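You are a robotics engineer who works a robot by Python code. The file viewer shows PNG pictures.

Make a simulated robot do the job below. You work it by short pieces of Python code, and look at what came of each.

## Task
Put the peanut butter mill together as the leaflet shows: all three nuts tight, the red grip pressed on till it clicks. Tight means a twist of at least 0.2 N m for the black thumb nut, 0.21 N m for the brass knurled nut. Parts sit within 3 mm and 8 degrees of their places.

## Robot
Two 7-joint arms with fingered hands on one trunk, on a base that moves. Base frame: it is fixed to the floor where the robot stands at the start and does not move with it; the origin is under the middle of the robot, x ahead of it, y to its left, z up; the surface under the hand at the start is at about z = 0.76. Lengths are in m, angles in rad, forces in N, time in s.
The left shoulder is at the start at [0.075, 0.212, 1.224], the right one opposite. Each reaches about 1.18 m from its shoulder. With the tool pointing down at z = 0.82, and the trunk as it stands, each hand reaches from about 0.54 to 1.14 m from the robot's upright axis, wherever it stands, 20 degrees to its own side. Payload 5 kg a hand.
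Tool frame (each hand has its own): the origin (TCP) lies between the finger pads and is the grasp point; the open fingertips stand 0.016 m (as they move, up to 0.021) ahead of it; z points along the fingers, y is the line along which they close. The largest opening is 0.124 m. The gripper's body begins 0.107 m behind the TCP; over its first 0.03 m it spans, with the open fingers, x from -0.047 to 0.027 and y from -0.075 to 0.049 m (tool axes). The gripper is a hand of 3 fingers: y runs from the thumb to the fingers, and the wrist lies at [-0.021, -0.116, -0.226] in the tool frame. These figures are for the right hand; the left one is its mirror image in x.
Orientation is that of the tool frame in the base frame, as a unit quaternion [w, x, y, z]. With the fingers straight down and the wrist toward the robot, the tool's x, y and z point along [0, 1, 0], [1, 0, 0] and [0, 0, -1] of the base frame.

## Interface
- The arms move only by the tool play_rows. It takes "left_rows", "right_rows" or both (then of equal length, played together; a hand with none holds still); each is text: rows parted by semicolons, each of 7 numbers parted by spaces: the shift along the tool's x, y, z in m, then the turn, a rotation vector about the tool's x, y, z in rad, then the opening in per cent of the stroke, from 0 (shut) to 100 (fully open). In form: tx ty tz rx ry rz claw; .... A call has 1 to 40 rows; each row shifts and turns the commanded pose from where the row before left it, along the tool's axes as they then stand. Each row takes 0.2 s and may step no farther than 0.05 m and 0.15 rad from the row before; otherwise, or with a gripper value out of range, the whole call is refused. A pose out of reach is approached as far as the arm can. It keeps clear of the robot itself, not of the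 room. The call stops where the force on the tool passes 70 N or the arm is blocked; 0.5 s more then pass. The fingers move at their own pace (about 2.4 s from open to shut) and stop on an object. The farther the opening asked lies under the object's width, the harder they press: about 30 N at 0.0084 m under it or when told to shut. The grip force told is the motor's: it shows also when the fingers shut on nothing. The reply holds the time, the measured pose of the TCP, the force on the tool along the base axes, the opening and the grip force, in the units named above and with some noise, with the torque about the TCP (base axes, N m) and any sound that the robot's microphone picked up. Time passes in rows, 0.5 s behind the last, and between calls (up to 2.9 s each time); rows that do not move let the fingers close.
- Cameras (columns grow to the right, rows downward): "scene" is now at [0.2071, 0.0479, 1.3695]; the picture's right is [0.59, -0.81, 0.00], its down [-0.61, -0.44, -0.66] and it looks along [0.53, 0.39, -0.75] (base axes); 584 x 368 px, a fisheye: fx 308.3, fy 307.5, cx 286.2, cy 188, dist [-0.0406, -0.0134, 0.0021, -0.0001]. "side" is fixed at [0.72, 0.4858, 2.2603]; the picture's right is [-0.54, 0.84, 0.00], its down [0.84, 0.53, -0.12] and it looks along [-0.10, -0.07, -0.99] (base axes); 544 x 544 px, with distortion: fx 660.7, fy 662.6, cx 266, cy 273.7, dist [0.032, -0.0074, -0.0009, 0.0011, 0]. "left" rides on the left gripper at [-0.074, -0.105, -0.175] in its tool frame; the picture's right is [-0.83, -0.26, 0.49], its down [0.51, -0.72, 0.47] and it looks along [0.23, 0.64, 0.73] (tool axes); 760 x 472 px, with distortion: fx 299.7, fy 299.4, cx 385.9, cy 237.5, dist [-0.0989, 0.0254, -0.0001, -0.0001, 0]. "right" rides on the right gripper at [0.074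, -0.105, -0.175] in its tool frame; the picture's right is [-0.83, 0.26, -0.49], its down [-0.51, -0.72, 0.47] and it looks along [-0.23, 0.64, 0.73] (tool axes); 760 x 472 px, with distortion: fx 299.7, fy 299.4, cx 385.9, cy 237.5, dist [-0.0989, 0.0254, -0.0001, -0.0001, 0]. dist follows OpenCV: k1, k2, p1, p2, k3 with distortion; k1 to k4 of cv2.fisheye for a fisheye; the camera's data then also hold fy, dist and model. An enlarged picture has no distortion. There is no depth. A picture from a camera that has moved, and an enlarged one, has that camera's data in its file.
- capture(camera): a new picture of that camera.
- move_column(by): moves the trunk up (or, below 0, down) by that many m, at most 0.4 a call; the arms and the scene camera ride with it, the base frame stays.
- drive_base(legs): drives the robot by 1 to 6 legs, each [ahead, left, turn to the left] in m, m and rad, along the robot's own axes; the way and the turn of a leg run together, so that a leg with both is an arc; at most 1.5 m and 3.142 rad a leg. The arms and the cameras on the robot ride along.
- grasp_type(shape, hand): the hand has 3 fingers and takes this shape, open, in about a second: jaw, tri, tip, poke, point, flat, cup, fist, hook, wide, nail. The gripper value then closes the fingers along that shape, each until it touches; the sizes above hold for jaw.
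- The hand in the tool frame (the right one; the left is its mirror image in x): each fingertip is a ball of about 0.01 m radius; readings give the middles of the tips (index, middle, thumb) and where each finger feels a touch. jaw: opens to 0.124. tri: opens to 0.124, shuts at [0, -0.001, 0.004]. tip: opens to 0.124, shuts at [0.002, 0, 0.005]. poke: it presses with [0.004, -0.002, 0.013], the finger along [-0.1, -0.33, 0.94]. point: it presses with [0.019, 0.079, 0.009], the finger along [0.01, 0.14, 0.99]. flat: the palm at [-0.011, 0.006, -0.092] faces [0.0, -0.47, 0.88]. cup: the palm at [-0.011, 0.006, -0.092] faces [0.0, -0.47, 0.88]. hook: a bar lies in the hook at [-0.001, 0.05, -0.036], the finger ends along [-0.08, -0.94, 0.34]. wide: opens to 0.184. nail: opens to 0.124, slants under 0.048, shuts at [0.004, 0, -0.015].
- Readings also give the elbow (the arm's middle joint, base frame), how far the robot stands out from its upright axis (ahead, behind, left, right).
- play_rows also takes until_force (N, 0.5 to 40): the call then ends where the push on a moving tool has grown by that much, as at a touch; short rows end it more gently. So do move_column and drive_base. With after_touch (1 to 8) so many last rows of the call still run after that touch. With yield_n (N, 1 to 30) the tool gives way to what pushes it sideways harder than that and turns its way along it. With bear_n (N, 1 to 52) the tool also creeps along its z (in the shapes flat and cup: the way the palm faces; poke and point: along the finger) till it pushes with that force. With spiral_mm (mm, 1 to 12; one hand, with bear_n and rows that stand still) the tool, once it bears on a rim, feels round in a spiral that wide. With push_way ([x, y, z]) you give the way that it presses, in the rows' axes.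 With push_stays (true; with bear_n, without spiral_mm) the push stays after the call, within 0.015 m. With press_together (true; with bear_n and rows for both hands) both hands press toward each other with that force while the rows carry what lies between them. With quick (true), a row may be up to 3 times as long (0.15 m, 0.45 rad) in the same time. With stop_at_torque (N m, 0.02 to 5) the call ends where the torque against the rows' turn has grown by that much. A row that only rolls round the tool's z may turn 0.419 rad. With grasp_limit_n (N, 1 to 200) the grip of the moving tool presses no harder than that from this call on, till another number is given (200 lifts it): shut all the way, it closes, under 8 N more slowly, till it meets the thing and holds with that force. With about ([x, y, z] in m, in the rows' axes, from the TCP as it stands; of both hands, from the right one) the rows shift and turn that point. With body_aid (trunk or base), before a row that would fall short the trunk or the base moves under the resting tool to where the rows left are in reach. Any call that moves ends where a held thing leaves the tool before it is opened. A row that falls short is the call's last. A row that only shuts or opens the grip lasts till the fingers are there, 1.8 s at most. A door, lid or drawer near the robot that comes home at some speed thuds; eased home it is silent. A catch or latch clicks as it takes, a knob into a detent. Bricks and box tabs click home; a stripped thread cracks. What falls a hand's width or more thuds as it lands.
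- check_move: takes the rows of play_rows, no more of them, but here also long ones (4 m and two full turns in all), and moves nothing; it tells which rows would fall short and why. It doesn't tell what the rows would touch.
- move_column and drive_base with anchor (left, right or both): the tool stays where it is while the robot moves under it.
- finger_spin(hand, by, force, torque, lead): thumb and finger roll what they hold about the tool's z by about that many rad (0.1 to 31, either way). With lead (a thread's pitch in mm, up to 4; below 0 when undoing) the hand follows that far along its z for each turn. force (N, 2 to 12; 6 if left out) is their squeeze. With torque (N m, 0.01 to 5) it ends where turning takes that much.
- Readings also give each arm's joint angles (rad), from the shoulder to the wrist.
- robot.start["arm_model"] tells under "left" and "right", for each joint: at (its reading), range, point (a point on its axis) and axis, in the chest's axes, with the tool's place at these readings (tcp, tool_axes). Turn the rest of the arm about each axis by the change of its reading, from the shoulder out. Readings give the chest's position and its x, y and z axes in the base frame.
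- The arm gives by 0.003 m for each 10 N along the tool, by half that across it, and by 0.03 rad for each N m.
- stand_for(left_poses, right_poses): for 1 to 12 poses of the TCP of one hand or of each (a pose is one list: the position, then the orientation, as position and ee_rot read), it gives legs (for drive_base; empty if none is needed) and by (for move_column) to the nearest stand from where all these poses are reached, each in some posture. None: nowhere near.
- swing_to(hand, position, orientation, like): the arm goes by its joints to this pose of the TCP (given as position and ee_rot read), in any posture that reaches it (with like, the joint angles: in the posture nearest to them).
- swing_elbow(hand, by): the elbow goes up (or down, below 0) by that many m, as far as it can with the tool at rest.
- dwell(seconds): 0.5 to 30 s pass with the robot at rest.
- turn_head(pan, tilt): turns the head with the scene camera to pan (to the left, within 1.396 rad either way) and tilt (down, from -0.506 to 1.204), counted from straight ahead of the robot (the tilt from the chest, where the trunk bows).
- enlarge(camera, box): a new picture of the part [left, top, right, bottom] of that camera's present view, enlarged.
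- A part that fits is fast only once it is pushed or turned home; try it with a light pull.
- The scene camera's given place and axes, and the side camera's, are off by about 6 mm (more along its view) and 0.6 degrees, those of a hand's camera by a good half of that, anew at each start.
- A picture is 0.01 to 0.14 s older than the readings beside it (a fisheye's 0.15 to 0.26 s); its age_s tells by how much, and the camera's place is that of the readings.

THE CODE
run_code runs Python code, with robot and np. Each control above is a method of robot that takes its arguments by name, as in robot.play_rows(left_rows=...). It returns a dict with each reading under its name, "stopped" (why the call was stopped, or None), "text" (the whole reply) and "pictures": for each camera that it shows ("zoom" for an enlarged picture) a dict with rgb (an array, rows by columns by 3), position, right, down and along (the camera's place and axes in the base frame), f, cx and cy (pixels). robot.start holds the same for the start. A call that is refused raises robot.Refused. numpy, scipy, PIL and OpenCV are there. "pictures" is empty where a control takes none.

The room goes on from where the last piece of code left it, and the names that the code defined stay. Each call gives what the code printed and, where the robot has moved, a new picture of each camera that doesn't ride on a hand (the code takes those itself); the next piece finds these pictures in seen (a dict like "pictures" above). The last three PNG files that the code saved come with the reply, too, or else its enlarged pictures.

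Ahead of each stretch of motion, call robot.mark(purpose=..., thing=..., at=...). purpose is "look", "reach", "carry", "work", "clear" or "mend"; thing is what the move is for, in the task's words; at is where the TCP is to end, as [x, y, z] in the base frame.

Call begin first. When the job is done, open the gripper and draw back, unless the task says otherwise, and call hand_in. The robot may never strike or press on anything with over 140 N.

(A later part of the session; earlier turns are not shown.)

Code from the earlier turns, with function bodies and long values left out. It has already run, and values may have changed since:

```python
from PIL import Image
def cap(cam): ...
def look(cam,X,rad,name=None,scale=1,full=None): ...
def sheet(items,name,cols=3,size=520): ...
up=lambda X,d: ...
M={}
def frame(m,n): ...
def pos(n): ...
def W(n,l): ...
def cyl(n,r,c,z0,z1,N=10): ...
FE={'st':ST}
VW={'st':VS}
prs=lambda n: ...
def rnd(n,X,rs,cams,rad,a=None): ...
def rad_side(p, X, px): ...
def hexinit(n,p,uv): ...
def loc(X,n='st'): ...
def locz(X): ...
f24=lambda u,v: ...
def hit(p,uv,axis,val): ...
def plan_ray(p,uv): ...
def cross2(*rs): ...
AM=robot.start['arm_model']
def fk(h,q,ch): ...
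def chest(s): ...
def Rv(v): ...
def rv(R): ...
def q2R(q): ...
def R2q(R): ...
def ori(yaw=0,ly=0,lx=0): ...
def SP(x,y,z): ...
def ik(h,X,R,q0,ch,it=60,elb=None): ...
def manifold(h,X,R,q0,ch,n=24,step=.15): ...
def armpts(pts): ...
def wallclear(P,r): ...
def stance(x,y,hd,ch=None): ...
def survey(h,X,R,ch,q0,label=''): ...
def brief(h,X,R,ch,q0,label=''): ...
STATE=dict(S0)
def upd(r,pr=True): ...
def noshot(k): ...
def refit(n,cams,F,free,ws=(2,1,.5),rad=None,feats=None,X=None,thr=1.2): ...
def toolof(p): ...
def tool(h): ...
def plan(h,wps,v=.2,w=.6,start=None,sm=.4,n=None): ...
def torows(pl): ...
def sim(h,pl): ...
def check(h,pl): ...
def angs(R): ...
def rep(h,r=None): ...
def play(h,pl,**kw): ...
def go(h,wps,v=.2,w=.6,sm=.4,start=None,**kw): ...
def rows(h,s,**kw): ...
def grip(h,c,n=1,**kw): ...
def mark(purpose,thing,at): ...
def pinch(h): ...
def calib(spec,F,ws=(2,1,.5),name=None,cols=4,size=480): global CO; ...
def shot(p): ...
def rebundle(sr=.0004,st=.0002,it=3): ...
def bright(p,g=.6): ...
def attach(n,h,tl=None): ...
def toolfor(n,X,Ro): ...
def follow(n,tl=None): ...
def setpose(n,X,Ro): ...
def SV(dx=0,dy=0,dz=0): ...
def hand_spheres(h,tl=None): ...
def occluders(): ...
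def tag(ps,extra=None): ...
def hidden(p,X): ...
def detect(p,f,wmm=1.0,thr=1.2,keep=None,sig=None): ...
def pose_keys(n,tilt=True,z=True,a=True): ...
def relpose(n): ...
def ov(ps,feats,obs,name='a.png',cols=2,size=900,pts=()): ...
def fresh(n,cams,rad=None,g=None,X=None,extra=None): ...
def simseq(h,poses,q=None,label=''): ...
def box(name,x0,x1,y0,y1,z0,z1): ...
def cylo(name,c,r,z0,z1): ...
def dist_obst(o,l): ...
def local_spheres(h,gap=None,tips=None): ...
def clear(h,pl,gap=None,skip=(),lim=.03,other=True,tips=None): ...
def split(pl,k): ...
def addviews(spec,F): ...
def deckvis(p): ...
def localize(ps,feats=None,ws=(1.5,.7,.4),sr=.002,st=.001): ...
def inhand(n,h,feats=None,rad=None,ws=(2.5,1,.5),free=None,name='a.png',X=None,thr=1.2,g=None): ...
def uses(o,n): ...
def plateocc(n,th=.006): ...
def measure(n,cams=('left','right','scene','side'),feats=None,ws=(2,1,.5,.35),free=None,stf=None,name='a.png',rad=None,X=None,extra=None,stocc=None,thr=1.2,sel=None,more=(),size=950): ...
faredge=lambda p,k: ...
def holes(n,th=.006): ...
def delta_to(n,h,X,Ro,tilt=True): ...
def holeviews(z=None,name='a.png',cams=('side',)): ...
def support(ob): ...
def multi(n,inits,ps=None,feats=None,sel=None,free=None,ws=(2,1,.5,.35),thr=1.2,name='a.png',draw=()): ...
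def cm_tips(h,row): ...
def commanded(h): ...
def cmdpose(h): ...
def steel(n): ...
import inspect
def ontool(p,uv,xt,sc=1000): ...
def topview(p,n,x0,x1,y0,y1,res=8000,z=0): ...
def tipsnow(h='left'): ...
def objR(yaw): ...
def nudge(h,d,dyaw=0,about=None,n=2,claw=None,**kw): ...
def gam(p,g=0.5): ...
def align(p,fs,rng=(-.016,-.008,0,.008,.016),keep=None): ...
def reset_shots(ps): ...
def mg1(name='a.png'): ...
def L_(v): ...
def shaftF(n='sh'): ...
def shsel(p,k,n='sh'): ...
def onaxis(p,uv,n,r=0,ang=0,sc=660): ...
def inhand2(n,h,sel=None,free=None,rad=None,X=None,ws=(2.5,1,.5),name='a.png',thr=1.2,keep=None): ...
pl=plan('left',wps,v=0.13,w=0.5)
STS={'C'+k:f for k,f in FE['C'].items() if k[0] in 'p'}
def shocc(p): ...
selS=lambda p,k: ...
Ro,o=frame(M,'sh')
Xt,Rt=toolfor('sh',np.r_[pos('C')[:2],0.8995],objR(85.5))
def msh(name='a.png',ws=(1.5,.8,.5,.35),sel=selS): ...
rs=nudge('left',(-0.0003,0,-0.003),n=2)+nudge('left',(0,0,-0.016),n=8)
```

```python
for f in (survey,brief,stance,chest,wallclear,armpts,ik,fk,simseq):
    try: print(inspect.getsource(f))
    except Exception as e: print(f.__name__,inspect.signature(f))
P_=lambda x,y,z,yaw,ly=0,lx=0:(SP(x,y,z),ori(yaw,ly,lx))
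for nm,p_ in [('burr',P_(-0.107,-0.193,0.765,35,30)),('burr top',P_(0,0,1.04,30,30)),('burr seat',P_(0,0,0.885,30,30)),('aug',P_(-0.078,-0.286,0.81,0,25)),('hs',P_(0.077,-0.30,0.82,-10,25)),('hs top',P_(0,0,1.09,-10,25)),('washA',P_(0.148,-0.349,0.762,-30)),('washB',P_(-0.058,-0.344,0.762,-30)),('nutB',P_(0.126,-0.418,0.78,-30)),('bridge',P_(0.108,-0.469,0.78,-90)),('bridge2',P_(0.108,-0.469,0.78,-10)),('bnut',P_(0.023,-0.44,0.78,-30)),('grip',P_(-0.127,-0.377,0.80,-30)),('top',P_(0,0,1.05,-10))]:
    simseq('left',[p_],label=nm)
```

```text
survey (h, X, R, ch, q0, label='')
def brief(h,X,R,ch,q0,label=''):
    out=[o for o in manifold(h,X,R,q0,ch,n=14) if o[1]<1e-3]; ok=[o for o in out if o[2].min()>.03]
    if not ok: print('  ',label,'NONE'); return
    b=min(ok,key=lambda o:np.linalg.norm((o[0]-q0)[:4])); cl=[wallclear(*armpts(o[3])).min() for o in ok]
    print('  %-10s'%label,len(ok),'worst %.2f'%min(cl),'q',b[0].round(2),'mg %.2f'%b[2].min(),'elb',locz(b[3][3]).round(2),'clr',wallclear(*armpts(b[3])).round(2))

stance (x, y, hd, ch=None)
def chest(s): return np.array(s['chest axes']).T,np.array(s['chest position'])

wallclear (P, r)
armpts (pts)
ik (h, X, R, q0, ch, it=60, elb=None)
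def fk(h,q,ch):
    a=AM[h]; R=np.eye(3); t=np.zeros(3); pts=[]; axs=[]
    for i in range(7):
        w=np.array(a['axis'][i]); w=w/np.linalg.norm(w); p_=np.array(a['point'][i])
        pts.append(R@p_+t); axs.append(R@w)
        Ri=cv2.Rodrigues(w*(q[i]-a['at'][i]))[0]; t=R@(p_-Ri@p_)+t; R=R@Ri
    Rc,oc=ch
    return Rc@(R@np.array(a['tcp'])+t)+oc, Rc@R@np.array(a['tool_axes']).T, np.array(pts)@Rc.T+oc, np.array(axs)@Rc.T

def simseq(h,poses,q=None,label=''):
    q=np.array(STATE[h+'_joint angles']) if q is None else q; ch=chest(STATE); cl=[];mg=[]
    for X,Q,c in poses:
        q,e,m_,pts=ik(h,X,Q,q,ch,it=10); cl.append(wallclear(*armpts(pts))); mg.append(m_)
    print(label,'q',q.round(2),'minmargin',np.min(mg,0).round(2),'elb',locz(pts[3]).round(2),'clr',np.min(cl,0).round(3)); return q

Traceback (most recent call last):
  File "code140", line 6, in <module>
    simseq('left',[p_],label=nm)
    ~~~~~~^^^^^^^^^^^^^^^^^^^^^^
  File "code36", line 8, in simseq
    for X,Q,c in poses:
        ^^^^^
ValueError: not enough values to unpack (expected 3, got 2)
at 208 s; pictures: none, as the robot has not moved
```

```python
print(type(pl[0]),type(pl[1]), len(pl[0]),len(pl[1]))
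def posesof(pl): return pl[1] if isinstance(pl[0],(str,)) or isinstance(pl[0][0],str) else pl[0] if isinstance(pl[0][0],tuple) else pl[1]
def tour(h,items,q=None,st=None,ch=None,quiet=False):
    q=np.array(STATE[h+'_joint angles']) if q is None else q; st=st or tool(h); ch=ch or chest(STATE); out={}
    for nm,(X,R) in items:
        pl_=plan(h,[(X,R)],v=0.15,w=0.5,start=st); cl=[];mg=[];er=[]
        for Xi,Qi,c in posesof(pl_):
            q,e,m_,pts=ik(h,Xi,Qi,q,ch,it=10); cl.append(wallclear(*armpts(pts))); mg.append(m_); er.append(e)
        st=(X,R); out[nm]=(q.copy(),pts)
        if not quiet: print('%-10s'%nm,'q',q.round(2),'mg %.2f(j%d)'%(np.min(mg),np.min(mg,0).argmin()+1),'err %.4f'%np.max(er),'elb',locz(pts[3]).round(2),'wr',locz(pts[5]).round(2),'clr',np.min(cl,0).round(2))
    return out
items=[('burr',P_(-0.107,-0.193,0.765,35,30)),('burr top',P_(0,0,1.04,30,30)),('burr seat',P_(0,0,0.885,30,30)),('aug',P_(-0.078,-0.286,0.81,0,25)),('aug top',P_(0,0,1.08,0,25)),('hs',P_(0.077,-0.30,0.82,-10,25)),('hs top',P_(0,0,1.09,-10,25)),('washA',P_(0.148,-0.349,0.762,-30)),('studR',P_(0,-0.066,0.92,-10)),('washB',P_(-0.058,-0.344,0.762,-30)),('nutB',P_(0.126,-0.418,0.78,-30)),('bridge',P_(0.108,-0.469,0.78,-90)),('bridge2',P_(0.108,-0.469,0.78,-10)),('bnut',P_(0.023,-0.44,0.78,-30)),('grip',P_(-0.127,-0.377,0.80,-30)),('top',P_(0,0,1.05,-10))]
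TL=tour('left',items)
```

```text
<class 'tuple'> <class 'list'> 2 16
burr       q [ 0.74  0.42 -0.51  2.02 -0.11 -1.47  1.63] mg 0.36(j6) err 0.0000 elb [-0.53  0.18  0.8 ] wr [-0.28 -0.15  0.95] clr [0.16 0.31 0.14]
burr top   q [ 1.06  0.71 -0.14  2.02  0.5  -1.67  1.28] mg 0.34(j6) err 0.0000 elb [-0.42  0.28  0.93] wr [-0.17  0.06  1.22] clr [0.19 0.31 0.14]
burr seat  q [ 0.81  0.67 -0.15  1.96  0.37 -1.39  1.3 ] mg 0.35(j6) err 0.0000 elb [-0.49  0.28  0.88] wr [-0.17  0.06  1.07] clr [0.2  0.51 0.16]
aug        q [ 0.97  0.42 -0.55  1.87  0.34 -1.31  1.08] mg 0.54(j4) err 0.0000 elb [-0.45  0.15  0.84] wr [-0.19 -0.17  1.01] clr [0.23 0.29 0.11]
aug top    q [ 1.19  0.82 -0.16  1.86  0.95 -1.55  0.8 ] mg 0.45(j6) err 0.0000 elb [-0.39  0.31  0.99] wr [-0.12  0.11  1.28] clr [0.16 0.29 0.12]
hs         q [ 1.24  0.35 -0.53  1.37  0.62 -1.12  0.67] mg 0.46(j6) err 0.0000 elb [-0.36  0.09  0.91] wr [-0.02 -0.17  1.02] clr [0.16 0.29 0.09]
hs top     q [ 1.23  0.83 -0.17  1.79  1.09 -1.54  0.63] mg 0.47(j6) err 0.0000 elb [-0.39  0.31  1.01] wr [-0.09  0.13  1.29] clr [0.15 0.3  0.1 ]
washA      q [ 1.49  0.17 -0.75  0.85  0.59 -0.99  0.18] mg 0.48(j6) err 0.0000 elb [-0.3  -0.01  0.99] wr [ 0.06 -0.27  0.99] clr [0.15 0.19 0.13]
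studR      q [ 1.19  0.74 -0.51  1.84  0.62 -1.52  0.63] mg 0.48(j6) err 0.0000 elb [-0.39  0.27  0.96] wr [-0.11 -0.02  1.15] clr [0.19 0.19 0.12]
washB      q [ 1.2   0.37 -0.81  1.61  0.42 -1.29  0.55] mg 0.49(j6) err 0.0000 elb [-0.38  0.1   0.89] wr [-0.15 -0.27  0.99] clr [0.19 0.19 0.09]
nutB       q [ 1.53  0.09 -0.8   0.82  0.54 -1.02  0.27] mg 0.49(j2) err 0.0000 elb [-0.3  -0.06  1.  ] wr [ 0.04 -0.34  1.01] clr [0.36 0.12 0.09]
bridge     q [ 1.79 -0.15 -0.69  0.09  1.26 -1.12 -1.3 ] mg 0.06(j4) err 0.0380 elb [-0.3  -0.17  1.12] wr [ 0.09 -0.35  1.  ] clr [0.49 0.11 0.14]
bridge2    q [ 1.89 -0.5  -1.19 -0.45  1.02 -0.6   0.31] mg -0.50(j4) err 0.0353 elb [-0.4  -0.32  1.17] wr [-0.   -0.43  1.01] clr [0.53 0.03 0.17]
bnut       q [ 2.14 -0.56 -0.63 -0.91  1.41 -0.38 -0.79] mg -0.94(j4) err 0.0000 elb [-0.41 -0.33  1.28] wr [-0.07 -0.36  1.01] clr [0.58 0.03 0.18]
grip       q [ 2.39 -0.72 -0.42 -1.46  2.2  -0.4  -1.62] mg -1.50(j4) err 0.0000 elb [-0.49 -0.36  1.37] wr [-0.22 -0.3   1.03] clr [0.59 0.1  0.18]
top        q [ 2.71 -0.22 -0.71 -1.55  1.53 -0.66 -1.23] mg -1.66(j4) err 0.0000 elb [-0.41 -0.18  1.52] wr [-0.11  0.04  1.28] clr [0.41 0.1  0.2 ]
at 208 s; pictures: none, as the robot has not moved
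```

```python
ch=chest(STATE); qR=np.array(STATE['right_joint angles']); print(AM['right']['range'])
def segd(a,b,c,d):
    s=np.linspace(0,1,12)[:,None]; A=a+(b-a)*s; B=c+(d-c)*s; return np.linalg.norm(A[:,None]-B[None],axis=2).min()
def caps(h,q,ch):
    x,R,pts,_=fk(h,q,ch); sx=1 if h=='right' else -1
    cam=x+R@np.array([0.074*sx,-0.105,-0.175])
    return [(pts[1],pts[3],.07),(pts[3],pts[5],.075),(pts[5],x+R@np.array([0,0,-0.08]),.055),(x+R@np.array([0,-.07,-.01]),x+R@np.array([0,.075,-.01]),.03),(pts[5],cam,.025)],x,R,pts
it2=[i for i in items if i[0] not in('bridge','bridge2')]
TL=tour('left',it2,quiet=True); LC=[caps('left',q,ch)[0][1:] for q,_ in TL.values()]
def armgap(q): 
    c=caps('right',q,ch)[0]; return min(segd(a,b,e,f)-r1-r2 for a,b,r1 in c[1:] for L in LC for e,f,r2 in L)
def camview(h,x,R,P):
    sx=1 if h=='right' else -1
    cam=x+R@np.array([0.074*sx,-0.105,-0.175]); al=R@np.array([-0.23*sx,.64,.73]); rt=R@np.array([-.83,.26*sx,-.49*sx]); dn=R@np.array([-.51*sx,-.72,.47])
    d=P-cam; return np.degrees(np.arctan2(d@rt,d@al)),np.degrees(np.arctan2(d@dn,d@al)),np.linalg.norm(d),cam
print('now gap',armgap(qR),'scene cam',locz(np.array(cap('scene')['position'])))
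res=[]
for X_ in (-0.36,-0.42,-0.47):
  for Y_ in (-0.28,-0.34,-0.40):
    for Z_ in (0.98,1.06,1.14):
      for yaw in (0,20,35):
        for lx in (20,40):
            X,R=P_(X_,Y_,Z_,yaw,0,lx); q=qR.copy(); mg=9; cl=9
            for Xi,Qi,c in posesof(plan('right',[(X,R)],v=0.15,w=0.5)):
                q,e,m_,pts=ik('right',Xi,Qi,q,ch,it=6); mg=min(mg,m_.min()); cl=min(cl,wallclear(*armpts(pts)).min())
            v1=camview('right',X,R,SP(0,0,0.89)); v2=camview('right',X,R,SP(0,0,1.04))
            res.append((armgap(q),mg,m_.min(),cl,X_,Y_,Z_,yaw,lx,v1[0],v1[1],v2[0],v2[1],v1[2],np.abs(q-qR).sum()))
res=np.array(res); ok=res[(res[:,0]>0.03)&(res[:,1]>-0.03)&(res[:,3]>0.04)&(np.abs(res[:,[9,11]]).max(1)<46)&(np.abs(res[:,[10,12]]).max(1)<34)]
np.set_printoptions(linewidth=200,suppress=True); print(len(ok)); print(ok[np.argsort(ok[:,-1])][:15].round(2))
```

```text
[[-1.15192, 2.96706], [-0.40143, 2.56563], [-2.56563, 2.56563], [0.03491, 2.51327], [-2.86234, 2.86234], [-2.00713, 2.00713], [-3.00197, 3.00197]]
now gap -0.08054813066292366 scene cam [-0.6311 -0.1536  1.3686]
0
[]
at 208 s; pictures: none, as the robot has not moved
```

```python
print('gap mg mgend clr X Y Z yaw lx u1 v1 u2 v2 d dq')
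a=res[(res[:,0]>0.0)&(res[:,3]>0.03)]; print(len(a)); print(a[np.argsort(-a[:,1])][:25].round(2))
print(ch[1], locz(ch[1]), [locz(p).round(2) for p in fk('right',qR,ch)[2]])
```

```text
gap mg mgend clr X Y Z yaw lx u1 v1 u2 v2 d dq
81
[[  0.    -0.13  -0.13   0.09  -0.36  -0.28   1.06  20.    20.   -15.41 -12.03  -9.24 -23.01   0.67   1.84]
 [  0.    -0.14  -0.14   0.04  -0.36  -0.4    0.98   0.    20.   -36.83 -31.18 -33.98 -44.14   0.65   2.38]
 [  0.04  -0.16  -0.16   0.04  -0.36  -0.4    1.06   0.    20.   -37.98 -24.3  -35.64 -37.27   0.68   1.99]
 [  0.01  -0.17  -0.17   0.1   -0.36  -0.34   1.06   0.    20.   -33.59 -20.84 -30.29 -33.8    0.65   1.45]
 [  0.    -0.17  -0.17   0.03  -0.36  -0.34   1.06  20.    20.   -19.04 -15.31 -13.59 -26.15   0.69   2.37]
 [  0.03  -0.17  -0.17   0.04  -0.36  -0.4    0.98   0.    40.   -41.23 -20.12 -36.53 -33.2    0.66   3.55]
 [  0.01  -0.17  -0.17   0.05  -0.42  -0.28   0.98  35.    20.     0.15 -12.18   7.79 -22.19   0.7    2.82]
 [  0.03  -0.21  -0.21   0.08  -0.36  -0.28   1.06  20.    40.   -22.37   0.43 -16.22 -11.22   0.67   2.92]
 [  0.01  -0.22  -0.22   0.05  -0.36  -0.28   1.06  35.    20.    -6.31  -7.21   0.75 -17.34   0.68   2.46]
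 [  0.03  -0.23  -0.23   0.03  -0.42  -0.34   0.98  20.    20.   -13.29 -20.85  -6.98 -31.19   0.71   2.85]
 [  0.09  -0.23  -0.23   0.08  -0.36  -0.28   1.14  20.    40.   -25.28   6.35 -19.61  -4.96   0.71   2.11]
 [  0.02  -0.24  -0.24   0.11  -0.36  -0.28   1.06   0.    40.   -35.04  -5.33 -29.62 -19.1    0.64   2.13]
 [  0.01  -0.24  -0.24   0.09  -0.42  -0.28   0.98  20.    20.    -9.52 -17.87  -2.55 -28.44   0.69   2.49]
 [  0.06  -0.24  -0.24   0.04  -0.36  -0.4    1.06   0.    40.   -43.34 -12.59 -39.17 -26.45   0.68   2.96]
 [  0.06  -0.24  -0.24   0.13  -0.36  -0.28   1.14   0.    20.   -30.72 -11.12 -27.15 -23.27   0.67   1.29]
 [  0.03  -0.25  -0.25   0.07  -0.42  -0.28   0.98  20.    40.   -16.8   -5.54 -10.56 -16.24   0.7    3.97]
 [  0.09  -0.26  -0.26   0.12  -0.36  -0.28   1.14   0.    40.   -37.51   1.89 -32.65 -11.78   0.67   1.42]
 [  0.03  -0.26  -0.26   0.1   -0.36  -0.34   1.06   0.    40.   -39.32  -8.89 -34.53 -22.77   0.66   2.46]
 [  0.01  -0.26  -0.26   0.11  -0.42  -0.28   0.98   0.    20.   -24.27 -24.83 -19.   -36.76   0.65   1.91]
 [  0.04  -0.26  -0.26   0.09  -0.42  -0.28   1.06  20.    20.   -12.57 -12.62  -6.49 -22.71   0.72   2.09]
 [  0.11  -0.26  -0.26   0.04  -0.36  -0.4    1.14   0.    40.   -45.23  -4.97 -41.51 -19.19   0.72   2.3 ]
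 [  0.05  -0.27  -0.27   0.04  -0.42  -0.4    0.98   0.    20.   -33.69 -31.18 -30.42 -42.89   0.7    2.66]
 [  0.03  -0.27  -0.27   0.09  -0.42  -0.28   0.98   0.    40.   -30.1  -12.9  -24.38 -25.     0.67   3.12]
 [  0.09  -0.28  -0.28   0.1   -0.36  -0.34   1.14   0.    40.   -41.49  -1.45 -37.22 -15.45   0.69   1.73]
 [  0.07  -0.28  -0.28   0.04  -0.42  -0.4    0.98   0.    40.   -38.49 -19.54 -33.87 -31.4    0.71   4.  ]]
[-0.067  -0.042   1.2337] [-0.789  -0.1593  1.2337] [array([-0.81, -0.29,  1.22]), array([-0.83, -0.37,  1.22]), array([-0.77, -0.32,  1.1 ]), array([-0.6 , -0.22,  0.83]), array([-0.51, -0.22,  0.94]), array([-0.37, -0.25,  1.2 ]), array([-0.34, -0.26,  1.16])]
at 208 s; pictures: none, as the robot has not moved
```

```python
from scipy.optimize import minimize
rng_=np.array(AM['right']['range'])
def cost(q):
    c,x,R,pts=caps('right',q,ch)
    g=min(segd(a,b,e,f)-r1-r2 for a,b,r1 in c[1:] for L in LC for e,f,r2 in L)
    w=wallclear(*armpts(pts)).min(); hy=min(locz(x+R@np.array(t))[1] for t in ([0,.09,0],[0,-.09,0]))+0.518
    v1=camview('right',x,R,SP(0,0,0.89)); v2=camview('right',x,R,SP(0,0,1.04))
    pen=lambda v:max(0,v)**2
    J=0.05*np.sum(((q-qR)*[2,2,1.5,1.5,1,1,.7])**2)+400*pen(0.06-g)+400*pen(0.08-w)+400*pen(0.08-hy)
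    J+=0.002*(pen(abs(v1[0])-35)+pen(abs(v2[0])-35)+pen(abs(v1[1])-25)+pen(abs(v2[1])-25))+0.5*v1[2]
    J+=100*pen(np.linalg.norm((locz(pts[3])-[-0.789,-0.159,0])[:2])*-1+0.2)
    return J
best=None
for s in range(4):
    q0=qR+np.random.RandomState(s).randn(7)*0.2*(s>0); o_=minimize(cost,np.clip(q0,rng_[:,0]+.08,rng_[:,1]-.08),method='L-BFGS-B',bounds=[(a+.08,b-.08) for a,b in rng_])
    q=o_.x; c,x,R,pts=caps('right',q,ch)
    print(round(o_.fun,3),q.round(2),'tcp',locz(x).round(2),angs(R).round(0),'elb',locz(pts[3]).round(2),'wr',locz(pts[5]).round(2),'gap %.3f'%armgap(q),wallclear(*armpts(pts)).round(2),np.round(camview('right',x,R,SP(0,0,0.95))[:3],2),locz(camview('right',x,R,SP(0,0,0.95))[3]).round(2))
    if best is None or o_.fun<best.fun: best=o_
```

```text
3.412 [ 2.89 -0.11 -2.49  2.43  2.78  1.59 -1.57] tcp [-0.25 -0.1   1.15] [90. 86. 21.] elb [-0.48 -0.39  1.55] wr [-0.48 -0.22  1.14] gap 0.030 [0.69 0.07 0.41] [-37.37   7.24   0.48] [-0.43 -0.18  1.05]
0.304 [ 1.11 -0.32 -0.57  2.26 -0.3  -1.67  0.27] tcp [-0.18 -0.16  1.2 ] [-4. -8. 38.] elb [-0.51 -0.28  0.88] wr [-0.41 -0.2   1.3 ] gap 0.059 [0.65 0.11 0.29] [-33.51  19.4    0.5 ] [-0.37 -0.1   1.28]
0.304 [ 1.1  -0.32 -0.6   2.31 -0.32 -1.75  0.14] tcp [-0.21 -0.17  1.18] [ 3.  1. 36.] elb [-0.51 -0.28  0.87] wr [-0.43 -0.19  1.3 ] gap 0.059 [0.66 0.11 0.29] [-33.04  10.67   0.52] [-0.4  -0.1   1.26]
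0.689 [ 0.21 -0.04 -0.64  2.43  1.09 -0.83 -0.24] tcp [-0.47  0.01  1.04] [  8. -69.  48.] elb [-0.92 -0.3   0.76] wr [-0.55 -0.22  0.99] gap 0.052 [0.71 0.11 0.37] [36.01 12.2   0.64] [-0.61 -0.15  1.05]
at 208 s; pictures: none, as the robot has not moved
```

```python
c_=stance(-0.84,-0.15,-15); print(locz(c_[1]),locz(ch[1]),np.abs(c_[0]-ch[0]).max())
itR=[('burr',P_(-0.107,-0.193,0.765,-35,-30)),('burr top',P_(0,0,1.04,-30,-30)),('burr seat',P_(0,0,0.885,-30,-30)),('aug',P_(-0.078,-0.286,0.81,-20,-25)),('aug top',P_(0,0,1.08,-10,-25)),('hs',P_(0.077,-0.30,0.82,-4,-25)),('hs top',P_(0,0,1.09,0,-25)),('washA',P_(0.148,-0.349,0.762,-20)),('studR',P_(0,-0.066,0.92,0)),('washB',P_(-0.058,-0.344,0.762,-20)),('studL',P_(0,0.066,0.92,0)),('nutB',P_(0.126,-0.418,0.78,-30)),('bridge',P_(0.108,-0.469,0.78,-70)),('bnut',P_(0.023,-0.44,0.78,-30)),('grip',P_(-0.127,-0.377,0.80,-20)),('top',P_(0,0,1.05,0))]
def tourstat(h,items,q,st,ch):
    cl=[];mg=[];er=[];per=[]
    for nm,(X,R) in items:
        c1=[];m1=[]
        for Xi,Qi,c in posesof(plan(h,[(X,R)],v=0.22,w=0.7,start=st)):
            q,e,m_,pts=ik(h,Xi,Qi,q,ch,it=8); c1.append(wallclear(*armpts(pts))); m1.append(m_.min()); er.append(e)
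        st=(X,R); per.append((nm,np.min(c1,0)[1],min(m1))); cl+=c1; mg+=m1
    return np.min(cl,0),min(mg),max(er),min(per,key=lambda t:t[1])[0],min(per,key=lambda t:t[2])[0]
for x_ in (-0.84,-0.76):
  for y_ in (-0.05,0.03,0.10):
    for hd in (-5,-15,-25):
        c_=stance(x_,y_,hd); st=tool('right'); q=qR.copy()
        for s in np.linspace(0,1,10)[1:]:
            q,e,m_,pts=ik('right',*st,q,stance(-0.84+(x_+.84)*s,-0.15+(y_+.15)*s,-15+(hd+15)*s),it=8)
        a=tourstat('right',itR,q,st,c_); print(x_,y_,hd,'anch mg %.2f'%m_.min(),'clr',a[0].round(2),'mg %.2f err %.3f'%a[1:3],a[3:])
```

```text
[-0.7841 -0.1642  1.2335] [-0.789  -0.1593  1.2337] 0.0049077697644819285
-0.84 -0.05 -5 anch mg -0.08 clr [0.41 0.05 0.09] mg -0.27 err 0.000 ('hs', 'burr top')
-0.84 -0.05 -15 anch mg -0.03 clr [0.41 0.05 0.1 ] mg -0.36 err 0.000 ('hs', 'burr top')
-0.84 -0.05 -25 anch mg -0.01 clr [0.41 0.05 0.13] mg -1.45 err 0.017 ('hs', 'top')
-0.84 0.03 -5 anch mg -0.09 clr [0.41 0.05 0.1 ] mg -0.23 err 0.000 ('hs', 'burr top')
-0.84 0.03 -15 anch mg -0.04 clr [0.41 0.05 0.11] mg -0.31 err 0.000 ('hs', 'burr top')
-0.84 0.03 -25 anch mg 0.01 clr [0.41 0.05 0.14] mg -1.41 err 0.029 ('hs', 'top')
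-0.84 0.1 -5 anch mg -0.10 clr [0.37 0.05 0.1 ] mg -0.18 err 0.000 ('hs', 'burr seat')
-0.84 0.1 -15 anch mg -0.04 clr [0.39 0.05 0.11] mg -0.26 err 0.008 ('hs', 'burr top')
-0.84 0.1 -25 anch mg 0.01 clr [0.38 0.05 0.13] mg -1.37 err 0.049 ('hs', 'top')
-0.76 -0.05 -5 anch mg -0.18 clr [0.41 0.05 0.05] mg -0.33 err 0.000 ('hs', 'burr top')
-0.76 -0.05 -15 anch mg -0.13 clr [0.41 0.05 0.07] mg -0.40 err 0.000 ('hs', 'burr top')
-0.76 -0.05 -25 anch mg -0.08 clr [0.41 0.05 0.09] mg -0.47 err 0.000 ('hs', 'burr top')
-0.76 0.03 -5 anch mg -0.20 clr [0.37 0.05 0.06] mg -0.30 err 0.000 ('hs', 'burr top')
-0.76 0.03 -15 anch mg -0.15 clr [0.39 0.05 0.07] mg -0.37 err 0.000 ('hs', 'burr top')
-0.76 0.03 -25 anch mg -0.10 clr [0.41 0.05 0.09] mg -0.44 err 0.000 ('hs', 'burr top')
-0.76 0.1 -5 anch mg -0.21 clr [0.32 0.05 0.07] mg -0.26 err 0.000 ('hs', 'burr seat')
-0.76 0.1 -15 anch mg -0.15 clr [0.35 0.05 0.08] mg -0.33 err 0.000 ('hs', 'burr top')
-0.76 0.1 -25 anch mg -0.10 clr [0.36 0.05 0.1 ] mg -0.40 err 0.000 ('hs', 'burr top')
at 208 s; pictures: none, as the robot has not moved
```

```python
for x_ in (-0.84,-0.77):
  for y_ in (-0.03,0.05,0.12):
    for hd in (-5,-15,-25):
      for q2 in (0.2,0.6):
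        c_=stance(x_,y_,hd); st=P_(-0.107,-0.193,0.85,-35,-30); q=np.array([0.7,q2,-0.2,1.9,0.4,-1.4,0.5])
        for i in range(6):
            q[1]=q2; q,e,m_,pts=ik('right',*st,q,c_,it=20)
        q0=q.copy(); a=tourstat('right',itR,q,st,c_); print(x_,y_,hd,q0.round(1),'elb',locz(pts[3]).round(2),'clr',a[0].round(2),'mg %.2f err %.3f'%a[1:3],a[3:])
```

```text
-0.84 -0.03 -5 [ 0.8  0.2 -0.3  2.   0.1 -1.5  1. ] elb [-0.62 -0.34  0.78] clr [ 0.41 -0.06  0.11] mg 0.19 err 0.000 ('grip', 'top')
-0.84 -0.03 -5 [ 0.9  0.5 -0.6  2.   0.2 -1.4  1.4] elb [-0.6  -0.48  0.85] clr [ 0.41 -0.15  0.13] mg 0.28 err 0.000 ('grip', 'top')
-0.84 -0.03 -15 [ 0.9  0.1 -0.5  1.9  0.1 -1.5  1.1] elb [-0.63 -0.36  0.8 ] clr [ 0.41 -0.06  0.12] mg 0.18 err 0.000 ('grip', 'burr top')
-0.84 -0.03 -15 [ 1.1  0.4 -0.8  1.9  0.3 -1.4  1.4] elb [-0.6  -0.49  0.87] clr [ 0.41 -0.14  0.14] mg 0.30 err 0.000 ('grip', 'studL')
-0.84 -0.03 -25 [ 1.   0.1 -0.7  1.8  0.1 -1.4  1.1] elb [-0.64 -0.38  0.82] clr [ 0.41 -0.08  0.14] mg 0.04 err 0.021 ('grip', 'studL')
-0.84 -0.03 -25 [ 1.2  0.3 -1.   1.8  0.3 -1.3  1.5] elb [-0.61 -0.49  0.89] clr [ 0.41 -0.14  0.14] mg 0.12 err 0.023 ('grip', 'studL')
-0.84 0.05 -5 [ 0.8  0.2 -0.1  2.   0.2 -1.5  0.9] elb [-0.64 -0.27  0.78] clr [0.41 0.01 0.11] mg 0.19 err 0.000 ('grip', 'top')
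-0.84 0.05 -5 [ 0.8  0.5 -0.4  2.   0.3 -1.4  1.3] elb [-0.63 -0.42  0.84] clr [ 0.41 -0.09  0.13] mg 0.28 err 0.000 ('grip', 'top')
-0.84 0.05 -15 [ 0.9  0.2 -0.3  1.9  0.2 -1.4  0.9] elb [-0.64 -0.29  0.79] clr [ 0.41 -0.    0.13] mg 0.25 err 0.000 ('grip', 'burr top')
-0.84 0.05 -15 [ 1.   0.5 -0.6  1.9  0.3 -1.3  1.3] elb [-0.64 -0.43  0.86] clr [ 0.41 -0.08  0.14] mg 0.32 err 0.000 ('grip', 'bridge')
-0.84 0.05 -25 [ 1.   0.1 -0.5  1.8  0.2 -1.4  1. ] elb [-0.65 -0.32  0.82] clr [ 0.38 -0.09  0.14] mg -1.20 err 0.033 ('grip', 'studL')
-0.84 0.05 -25 [ 1.2  0.4 -0.9  1.8  0.4 -1.3  1.3] elb [-0.64 -0.43  0.89] clr [ 0.36 -0.02  0.14] mg -1.40 err 0.036 ('aug', 'top')
-0.84 0.12 -5 [ 0.8  0.2  0.1  2.   0.3 -1.5  0.7] elb [-0.64 -0.21  0.78] clr [0.41 0.05 0.12] mg 0.19 err 0.000 ('hs', 'top')
-0.84 0.12 -5 [ 0.8  0.6 -0.2  2.   0.4 -1.3  1.1] elb [-0.66 -0.36  0.84] clr [ 0.41 -0.03  0.14] mg 0.29 err 0.000 ('grip', 'top')
-0.84 0.12 -15 [ 0.9  0.2 -0.2  1.9  0.3 -1.4  0.8] elb [-0.65 -0.23  0.8 ] clr [0.41 0.05 0.14] mg -1.47 err 0.014 ('hs', 'top')
-0.84 0.12 -15 [ 1.   0.5 -0.5  1.9  0.4 -1.3  1.2] elb [-0.66 -0.37  0.86] clr [0.41 0.03 0.14] mg -1.47 err 0.013 ('washB', 'top')
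-0.84 0.12 -25 [ 1.   0.2 -0.4  1.8  0.3 -1.4  0.9] elb [-0.66 -0.26  0.82] clr [0.36 0.05 0.14] mg -1.35 err 0.053 ('hs', 'top')
-0.84 0.12 -25 [ 1.2  0.4 -0.7  1.8  0.4 -1.2  1.2] elb [-0.67 -0.38  0.89] clr [0.31 0.03 0.14] mg -1.35 err 0.056 ('aug', 'top')
-0.77 -0.03 -5 [ 0.7  0.2 -0.2  2.2  0.  -1.5  1. ] elb [-0.61 -0.34  0.76] clr [ 0.41 -0.07  0.08] mg 0.06 err 0.000 ('grip', 'top')
-0.77 -0.03 -5 [ 0.8  0.5 -0.5  2.2  0.2 -1.5  1.4] elb [-0.58 -0.48  0.83] clr [ 0.41 -0.17  0.11] mg 0.15 err 0.000 ('grip', 'top')
-0.77 -0.03 -15 [ 0.8  0.2 -0.5  2.1  0.1 -1.5  1.1] elb [-0.62 -0.35  0.78] clr [ 0.41 -0.07  0.1 ] mg 0.14 err 0.000 ('grip', 'top')
-0.77 -0.03 -15 [ 1.   0.5 -0.7  2.1  0.2 -1.5  1.4] elb [-0.58 -0.49  0.84] clr [ 0.41 -0.16  0.13] mg 0.24 err 0.000 ('grip', 'top')
-0.77 -0.03 -25 [ 0.9  0.1 -0.7  2.   0.1 -1.5  1.1] elb [-0.62 -0.37  0.79] clr [ 0.41 -0.07  0.12] mg 0.09 err 0.000 ('grip', 'burr top')
-0.77 -0.03 -25 [ 1.1  0.3 -0.9  2.   0.2 -1.4  1.5] elb [-0.59 -0.49  0.86] clr [ 0.41 -0.15  0.14] mg 0.19 err 0.000 ('grip', 'studL')
-0.77 0.05 -5 [ 0.6  0.2 -0.   2.2  0.2 -1.5  0.9] elb [-0.63 -0.27  0.76] clr [ 0.41 -0.    0.08] mg 0.06 err 0.000 ('grip', 'top')
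-0.77 0.05 -5 [ 0.7  0.6 -0.3  2.2  0.3 -1.4  1.3] elb [-0.62 -0.42  0.83] clr [ 0.41 -0.11  0.11] mg 0.16 err 0.000 ('grip', 'top')
-0.77 0.05 -15 [ 0.7  0.2 -0.3  2.1  0.2 -1.5  0.9] elb [-0.63 -0.29  0.77] clr [ 0.41 -0.01  0.1 ] mg 0.14 err 0.000 ('grip', 'top')
-0.77 0.05 -15 [ 0.9  0.5 -0.6  2.1  0.3 -1.4  1.3] elb [-0.62 -0.43  0.84] clr [ 0.41 -0.1   0.13] mg 0.24 err 0.000 ('grip', 'top')
-0.77 0.05 -25 [ 0.8  0.2 -0.5  2.   0.2 -1.4  1. ] elb [-0.64 -0.31  0.79] clr [ 0.41 -0.01  0.12] mg 0.16 err 0.000 ('grip', 'burr top')
-0.77 0.05 -25 [ 1.1  0.4 -0.8  2.   0.3 -1.4  1.3] elb [-0.63 -0.44  0.86] clr [ 0.41 -0.09  0.14] mg 0.31 err 0.000 ('grip', 'studL')
-0.77 0.12 -5 [ 0.6  0.2  0.1  2.2  0.3 -1.5  0.7] elb [-0.63 -0.21  0.76] clr [0.41 0.05 0.09] mg 0.08 err 0.000 ('grip', 'top')
-0.77 0.12 -5 [ 0.6  0.6 -0.1  2.2  0.4 -1.4  1.1] elb [-0.65 -0.36  0.83] clr [ 0.41 -0.05  0.11] mg 0.18 err 0.000 ('grip', 'top')
-0.77 0.12 -15 [ 0.7  0.2 -0.1  2.1  0.3 -1.5  0.8] elb [-0.64 -0.23  0.77] clr [0.41 0.05 0.11] mg 0.14 err 0.000 ('grip', 'top')
-0.77 0.12 -15 [ 0.8  0.5 -0.4  2.1  0.4 -1.3  1.2] elb [-0.65 -0.37  0.84] clr [ 0.41 -0.04  0.13] mg 0.26 err 0.000 ('grip', 'top')
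-0.77 0.12 -25 [ 0.8  0.2 -0.4  2.   0.3 -1.4  0.8] elb [-0.65 -0.25  0.79] clr [0.41 0.04 0.13] mg 0.22 err 0.000 ('grip', 'burr top')
-0.77 0.12 -25 [ 1.   0.5 -0.7  2.   0.4 -1.3  1.2] elb [-0.66 -0.38  0.86] clr [ 0.41 -0.03  0.14] mg 0.37 err 0.000 ('grip', 'top')
at 208 s; pictures: none, as the robot has not moved
```

```python
it3=[('burr',P_(-0.107,-0.193,0.765,35,30)),('burr up',P_(-0.107,-0.193,0.9,35,30)),('top',P_(0,0,1.04,30,30)),('aug up',P_(-0.078,-0.286,0.9,10,25)),('aug',P_(-0.078,-0.286,0.81,10,25)),('hs',P_(0.077,-0.30,0.82,-10,25)),('washA',P_(0.148,-0.349,0.762,-30)),('washB',P_(-0.058,-0.344,0.762,-30)),('washB up',P_(-0.058,-0.344,0.88,-30)),('nutB',P_(0.126,-0.418,0.78,-30)),('bridge',P_(0.108,-0.469,0.78,0,20)),('bnut',P_(0.023,-0.44,0.78,-30)),('grip',P_(-0.127,-0.377,0.80,-30)),('grip up',P_(-0.127,-0.377,0.92,-30)),('top2',P_(0,0,1.05,-10))]
TL=tour('left',it3); LC=[caps('left',q,ch)[0][1:] for q,_ in TL.values()]
SC=np.array(cap('scene')['position']); tg=[SP(0,0,0.89),SP(0,0,1.03),SP(0,-0.07,0.9),SP(-0.1,-0.2,0.78),SP(-0.1,-0.38,0.78),SP(0.1,-0.42,0.78)]
def cost(q,show=False):
    c,x,R,pts=caps('right',q,ch)
    g=min(segd(a,b,e,f)-r1-r2 for a,b,r1 in c[1:] for L in LC for e,f,r2 in L)
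    w=wallclear(*armpts(pts)).min(); hy=min(locz(x+R@np.array(t))[1] for t in ([0,.09,0],[0,-.09,0],[.074,-.105,-.175]))+0.518
    oc=min(segd(a,b,SC,T_)-r1 for a,b,r1 in c[1:] for T_ in tg)
    tr=min(segd(a,b,SP(-0.80,-0.159,1.15),SP(-0.95,-0.12,0.6))-r1 for a,b,r1 in c[1:])
    pen=lambda v:max(0,v)**2
    J=0.05*np.sum(((q-qR)*[2,2,1.5,1.5,1,1,.7])**2)+400*(pen(0.06-g)+pen(0.07-w)+pen(0.08-hy)+pen(0.02-oc)+pen(0.17-tr)+pen(locz(x)[0]+0.3))
    if show: print('gap %.3f wall %.3f hy %.3f occl %.3f trunk %.3f'%(g,w,hy,oc,tr))
    return J
for q0 in (qR,np.array([0.3,-0.1,-0.3,2.0,-0.5,-1.5,0.]),np.array([0.4,-0.1,-0.3,1.4,-0.5,-1.0,0.])):
    o_=minimize(cost,np.clip(q0,rng_[:,0]+.08,rng_[:,1]-.08),method='L-BFGS-B',bounds=[(a+.08,b-.08) for a,b in rng_])
    q=o_.x; c,x,R,pts=caps('right',q,ch); cost(q,True)
    print(round(o_.fun,3),q.round(2),'tcp',locz(x).round(2),angs(R).round(0),'elb',locz(pts[3]).round(2),'wr',locz(pts[5]).round(2),np.round(camview('right',x,R,SP(0,0,0.95))[:3],2),locz(camview('right',x,R,SP(0,0,0.95))[3]).round(2))
```

```text
burr       q [ 0.74  0.42 -0.51  2.02 -0.11 -1.47  1.63] mg 0.36(j6) err 0.0000 elb [-0.53  0.18  0.8 ] wr [-0.28 -0.15  0.95] clr [0.16 0.31 0.14]
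burr up    q [ 0.9   0.4  -0.46  2.16 -0.01 -1.75  1.54] mg 0.26(j6) err 0.0000 elb [-0.47  0.15  0.83] wr [-0.28 -0.15  1.08] clr [0.33 0.31 0.15]
top        q [ 1.05  0.65 -0.09  2.02  0.46 -1.69  1.23] mg 0.26(j6) err 0.0000 elb [-0.42  0.26  0.92] wr [-0.17  0.06  1.22] clr [0.21 0.31 0.17]
aug up     q [ 1.06  0.37 -0.53  1.97  0.25 -1.58  1.22] mg 0.31(j6) err 0.0000 elb [-0.42  0.12  0.86] wr [-0.21 -0.19  1.1 ] clr [0.22 0.26 0.15]
aug        q [ 0.95  0.38 -0.56  1.89  0.18 -1.4   1.24] mg 0.45(j6) err 0.0000 elb [-0.46  0.13  0.83] wr [-0.21 -0.19  1.01] clr [0.34 0.26 0.12]
hs         q [ 1.25  0.37 -0.57  1.37  0.64 -1.1   0.7 ] mg 0.62(j6) err 0.0000 elb [-0.35  0.1   0.91] wr [-0.02 -0.17  1.02] clr [0.33 0.27 0.09]
washA      q [ 1.51  0.18 -0.8   0.85  0.62 -0.98  0.2 ] mg 0.58(j2) err 0.0000 elb [-0.3  -0.01  0.99] wr [ 0.06 -0.27  0.99] clr [0.35 0.19 0.1 ]
washB      q [ 1.21  0.38 -0.84  1.61  0.44 -1.28  0.57] mg 0.60(j2) err 0.0000 elb [-0.37  0.11  0.9 ] wr [-0.15 -0.27  0.99] clr [0.35 0.19 0.09]
washB up   q [ 1.33  0.38 -0.79  1.71  0.52 -1.47  0.58] mg 0.53(j6) err 0.0000 elb [-0.34  0.1   0.94] wr [-0.15 -0.27  1.11] clr [0.35 0.19 0.1 ]
nutB       q [ 1.54  0.09 -0.82  0.82  0.56 -1.01  0.28] mg 0.49(j2) err 0.0000 elb [-0.3  -0.05  1.  ] wr [ 0.04 -0.34  1.01] clr [0.36 0.12 0.14]
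bridge     q [ 1.43  0.04 -0.71  0.93  0.29 -1.02  0.98] mg 0.44(j2) err 0.0000 elb [-0.33 -0.07  0.96] wr [-0.01 -0.37  0.98] clr [0.48 0.09 0.11]
bnut       q [ 1.4   0.17 -0.88  1.22  0.46 -1.18  0.5 ] mg 0.45(j2) err 0.0000 elb [-0.33 -0.01  0.95] wr [-0.07 -0.36  1.01] clr [0.46 0.09 0.11]
grip       q [ 1.21  0.36 -0.89  1.78  0.39 -1.43  0.69] mg 0.58(j6) err 0.0000 elb [-0.37  0.09  0.89] wr [-0.22 -0.3   1.03] clr [0.36 0.1  0.11]
grip up    q [ 1.35  0.34 -0.83  1.86  0.49 -1.62  0.68] mg 0.38(j6) err 0.0000 elb [-0.33  0.07  0.94] wr [-0.22 -0.3   1.15] clr [0.36 0.16 0.13]
top2       q [ 1.33  0.83 -0.41  1.86  0.79 -1.67  0.56] mg 0.32(j6) err 0.0000 elb [-0.37  0.3   1.03] wr [-0.11  0.04  1.28] clr [0.16 0.16 0.17]
gap 0.078 wall 0.098 hy 0.336 occl -0.049 trunk 0.216
3.282 [ 2.88 -0.25 -2.38  2.43 -0.82 -1.93 -1.68] tcp [-0.47  0.02  1.29] [ 12. -56.  12.] elb [-0.47 -0.32  1.54] wr [-0.51 -0.17  1.12] [ 61.63 -41.05   0.62] [-0.52 -0.18  1.23]
gap 0.060 wall 0.098 hy 0.083 occl 0.060 trunk 0.170
0.063 [ 0.51 -0.06 -0.29  1.86 -0.47 -1.93 -0.04] tcp [-0.4  -0.41  0.62] [-22.  28. -35.] elb [-0.78 -0.34  0.75] wr [-0.35 -0.34  0.85] [ 169.01 -128.57    0.48] [-0.36 -0.27  0.78]
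gap 0.059 wall 0.098 hy 0.080 occl 0.059 trunk 0.170
0.062 [ 0.51 -0.06 -0.29  1.86 -0.47 -1.93  0.  ] tcp [-0.4  -0.41  0.62] [-24.  28. -34.] elb [-0.78 -0.34  0.75] wr [-0.35 -0.34  0.85] [ 172.05 -129.45    0.48] [-0.36 -0.27  0.77]
at 208 s; pictures: none, as the robot has not moved
```

```python
names=['burr','aug','hop','hs','nutA','nutB','washA','washB','bush','bnut']
print([k[:-2] for k in M if k.endswith('.x')])
PR={}
for n in names:
    X=pos(n); PR[n]=look('right',up(X,-0.01),{'hop':.06,'hs':.09,'aug':.04}.get(n,.03))
for n,X,r_ in [('bridge',SP(0.108,-0.469,0.775),.065),('crank',SP(-0.02,-0.345,0.785),.08),('grip',SP(-0.127,-0.377,0.79),.035)]: PR[n]=look('right',X,r_)
print({n:p is not None for n,p in PR.items()})
sheet([gam(p,.7) for p in PR.values()],'a.png',3,660)
```

```text
['p_studL', 'p_studR', 'p_dFL', 'p_dFR', 'p_dNR', 'p_dNL', 'p_g1a', 'p_g1b', 'p_hL', 'p_hR', 'p_spL', 'p_spR', 'p_shaft', 'p_nutA', 'p_burr', 'p_washA', 'p_crankH', 'p_bnut', 'p_steelc', 'p_steelb', 'st', 'g1', 'hs', 'spt', 'stp', 'g2', 'nutA', 'nutB', 'bnut', 'washA', 'washB', 'bush', 'hop', 'hst', 'burr', 'aug', 'jar', 'dr', 'A', 'B', 'C', 'sh']
{'burr': True, 'aug': True, 'hop': True, 'hs': True, 'nutA': True, 'nutB': True, 'washA': True, 'washB': True, 'bush': True, 'bnut': True, 'bridge': True, 'crank': True, 'grip': True}
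at 208 s; pictures: none, as the robot has not moved
```

View a.png

```text
The path a.png is not an absolute path, it should start with `/`. Maybe you meant /a.png?
```

```python
L=list(PR.values())
sheet([gam(p,.7) for p in L[:6]],'a.png',3,660); sheet([gam(p,.7) for p in L[6:]],'b.png',3,660)
```

```text
at 208 s; pictures: a.png, b.png
```

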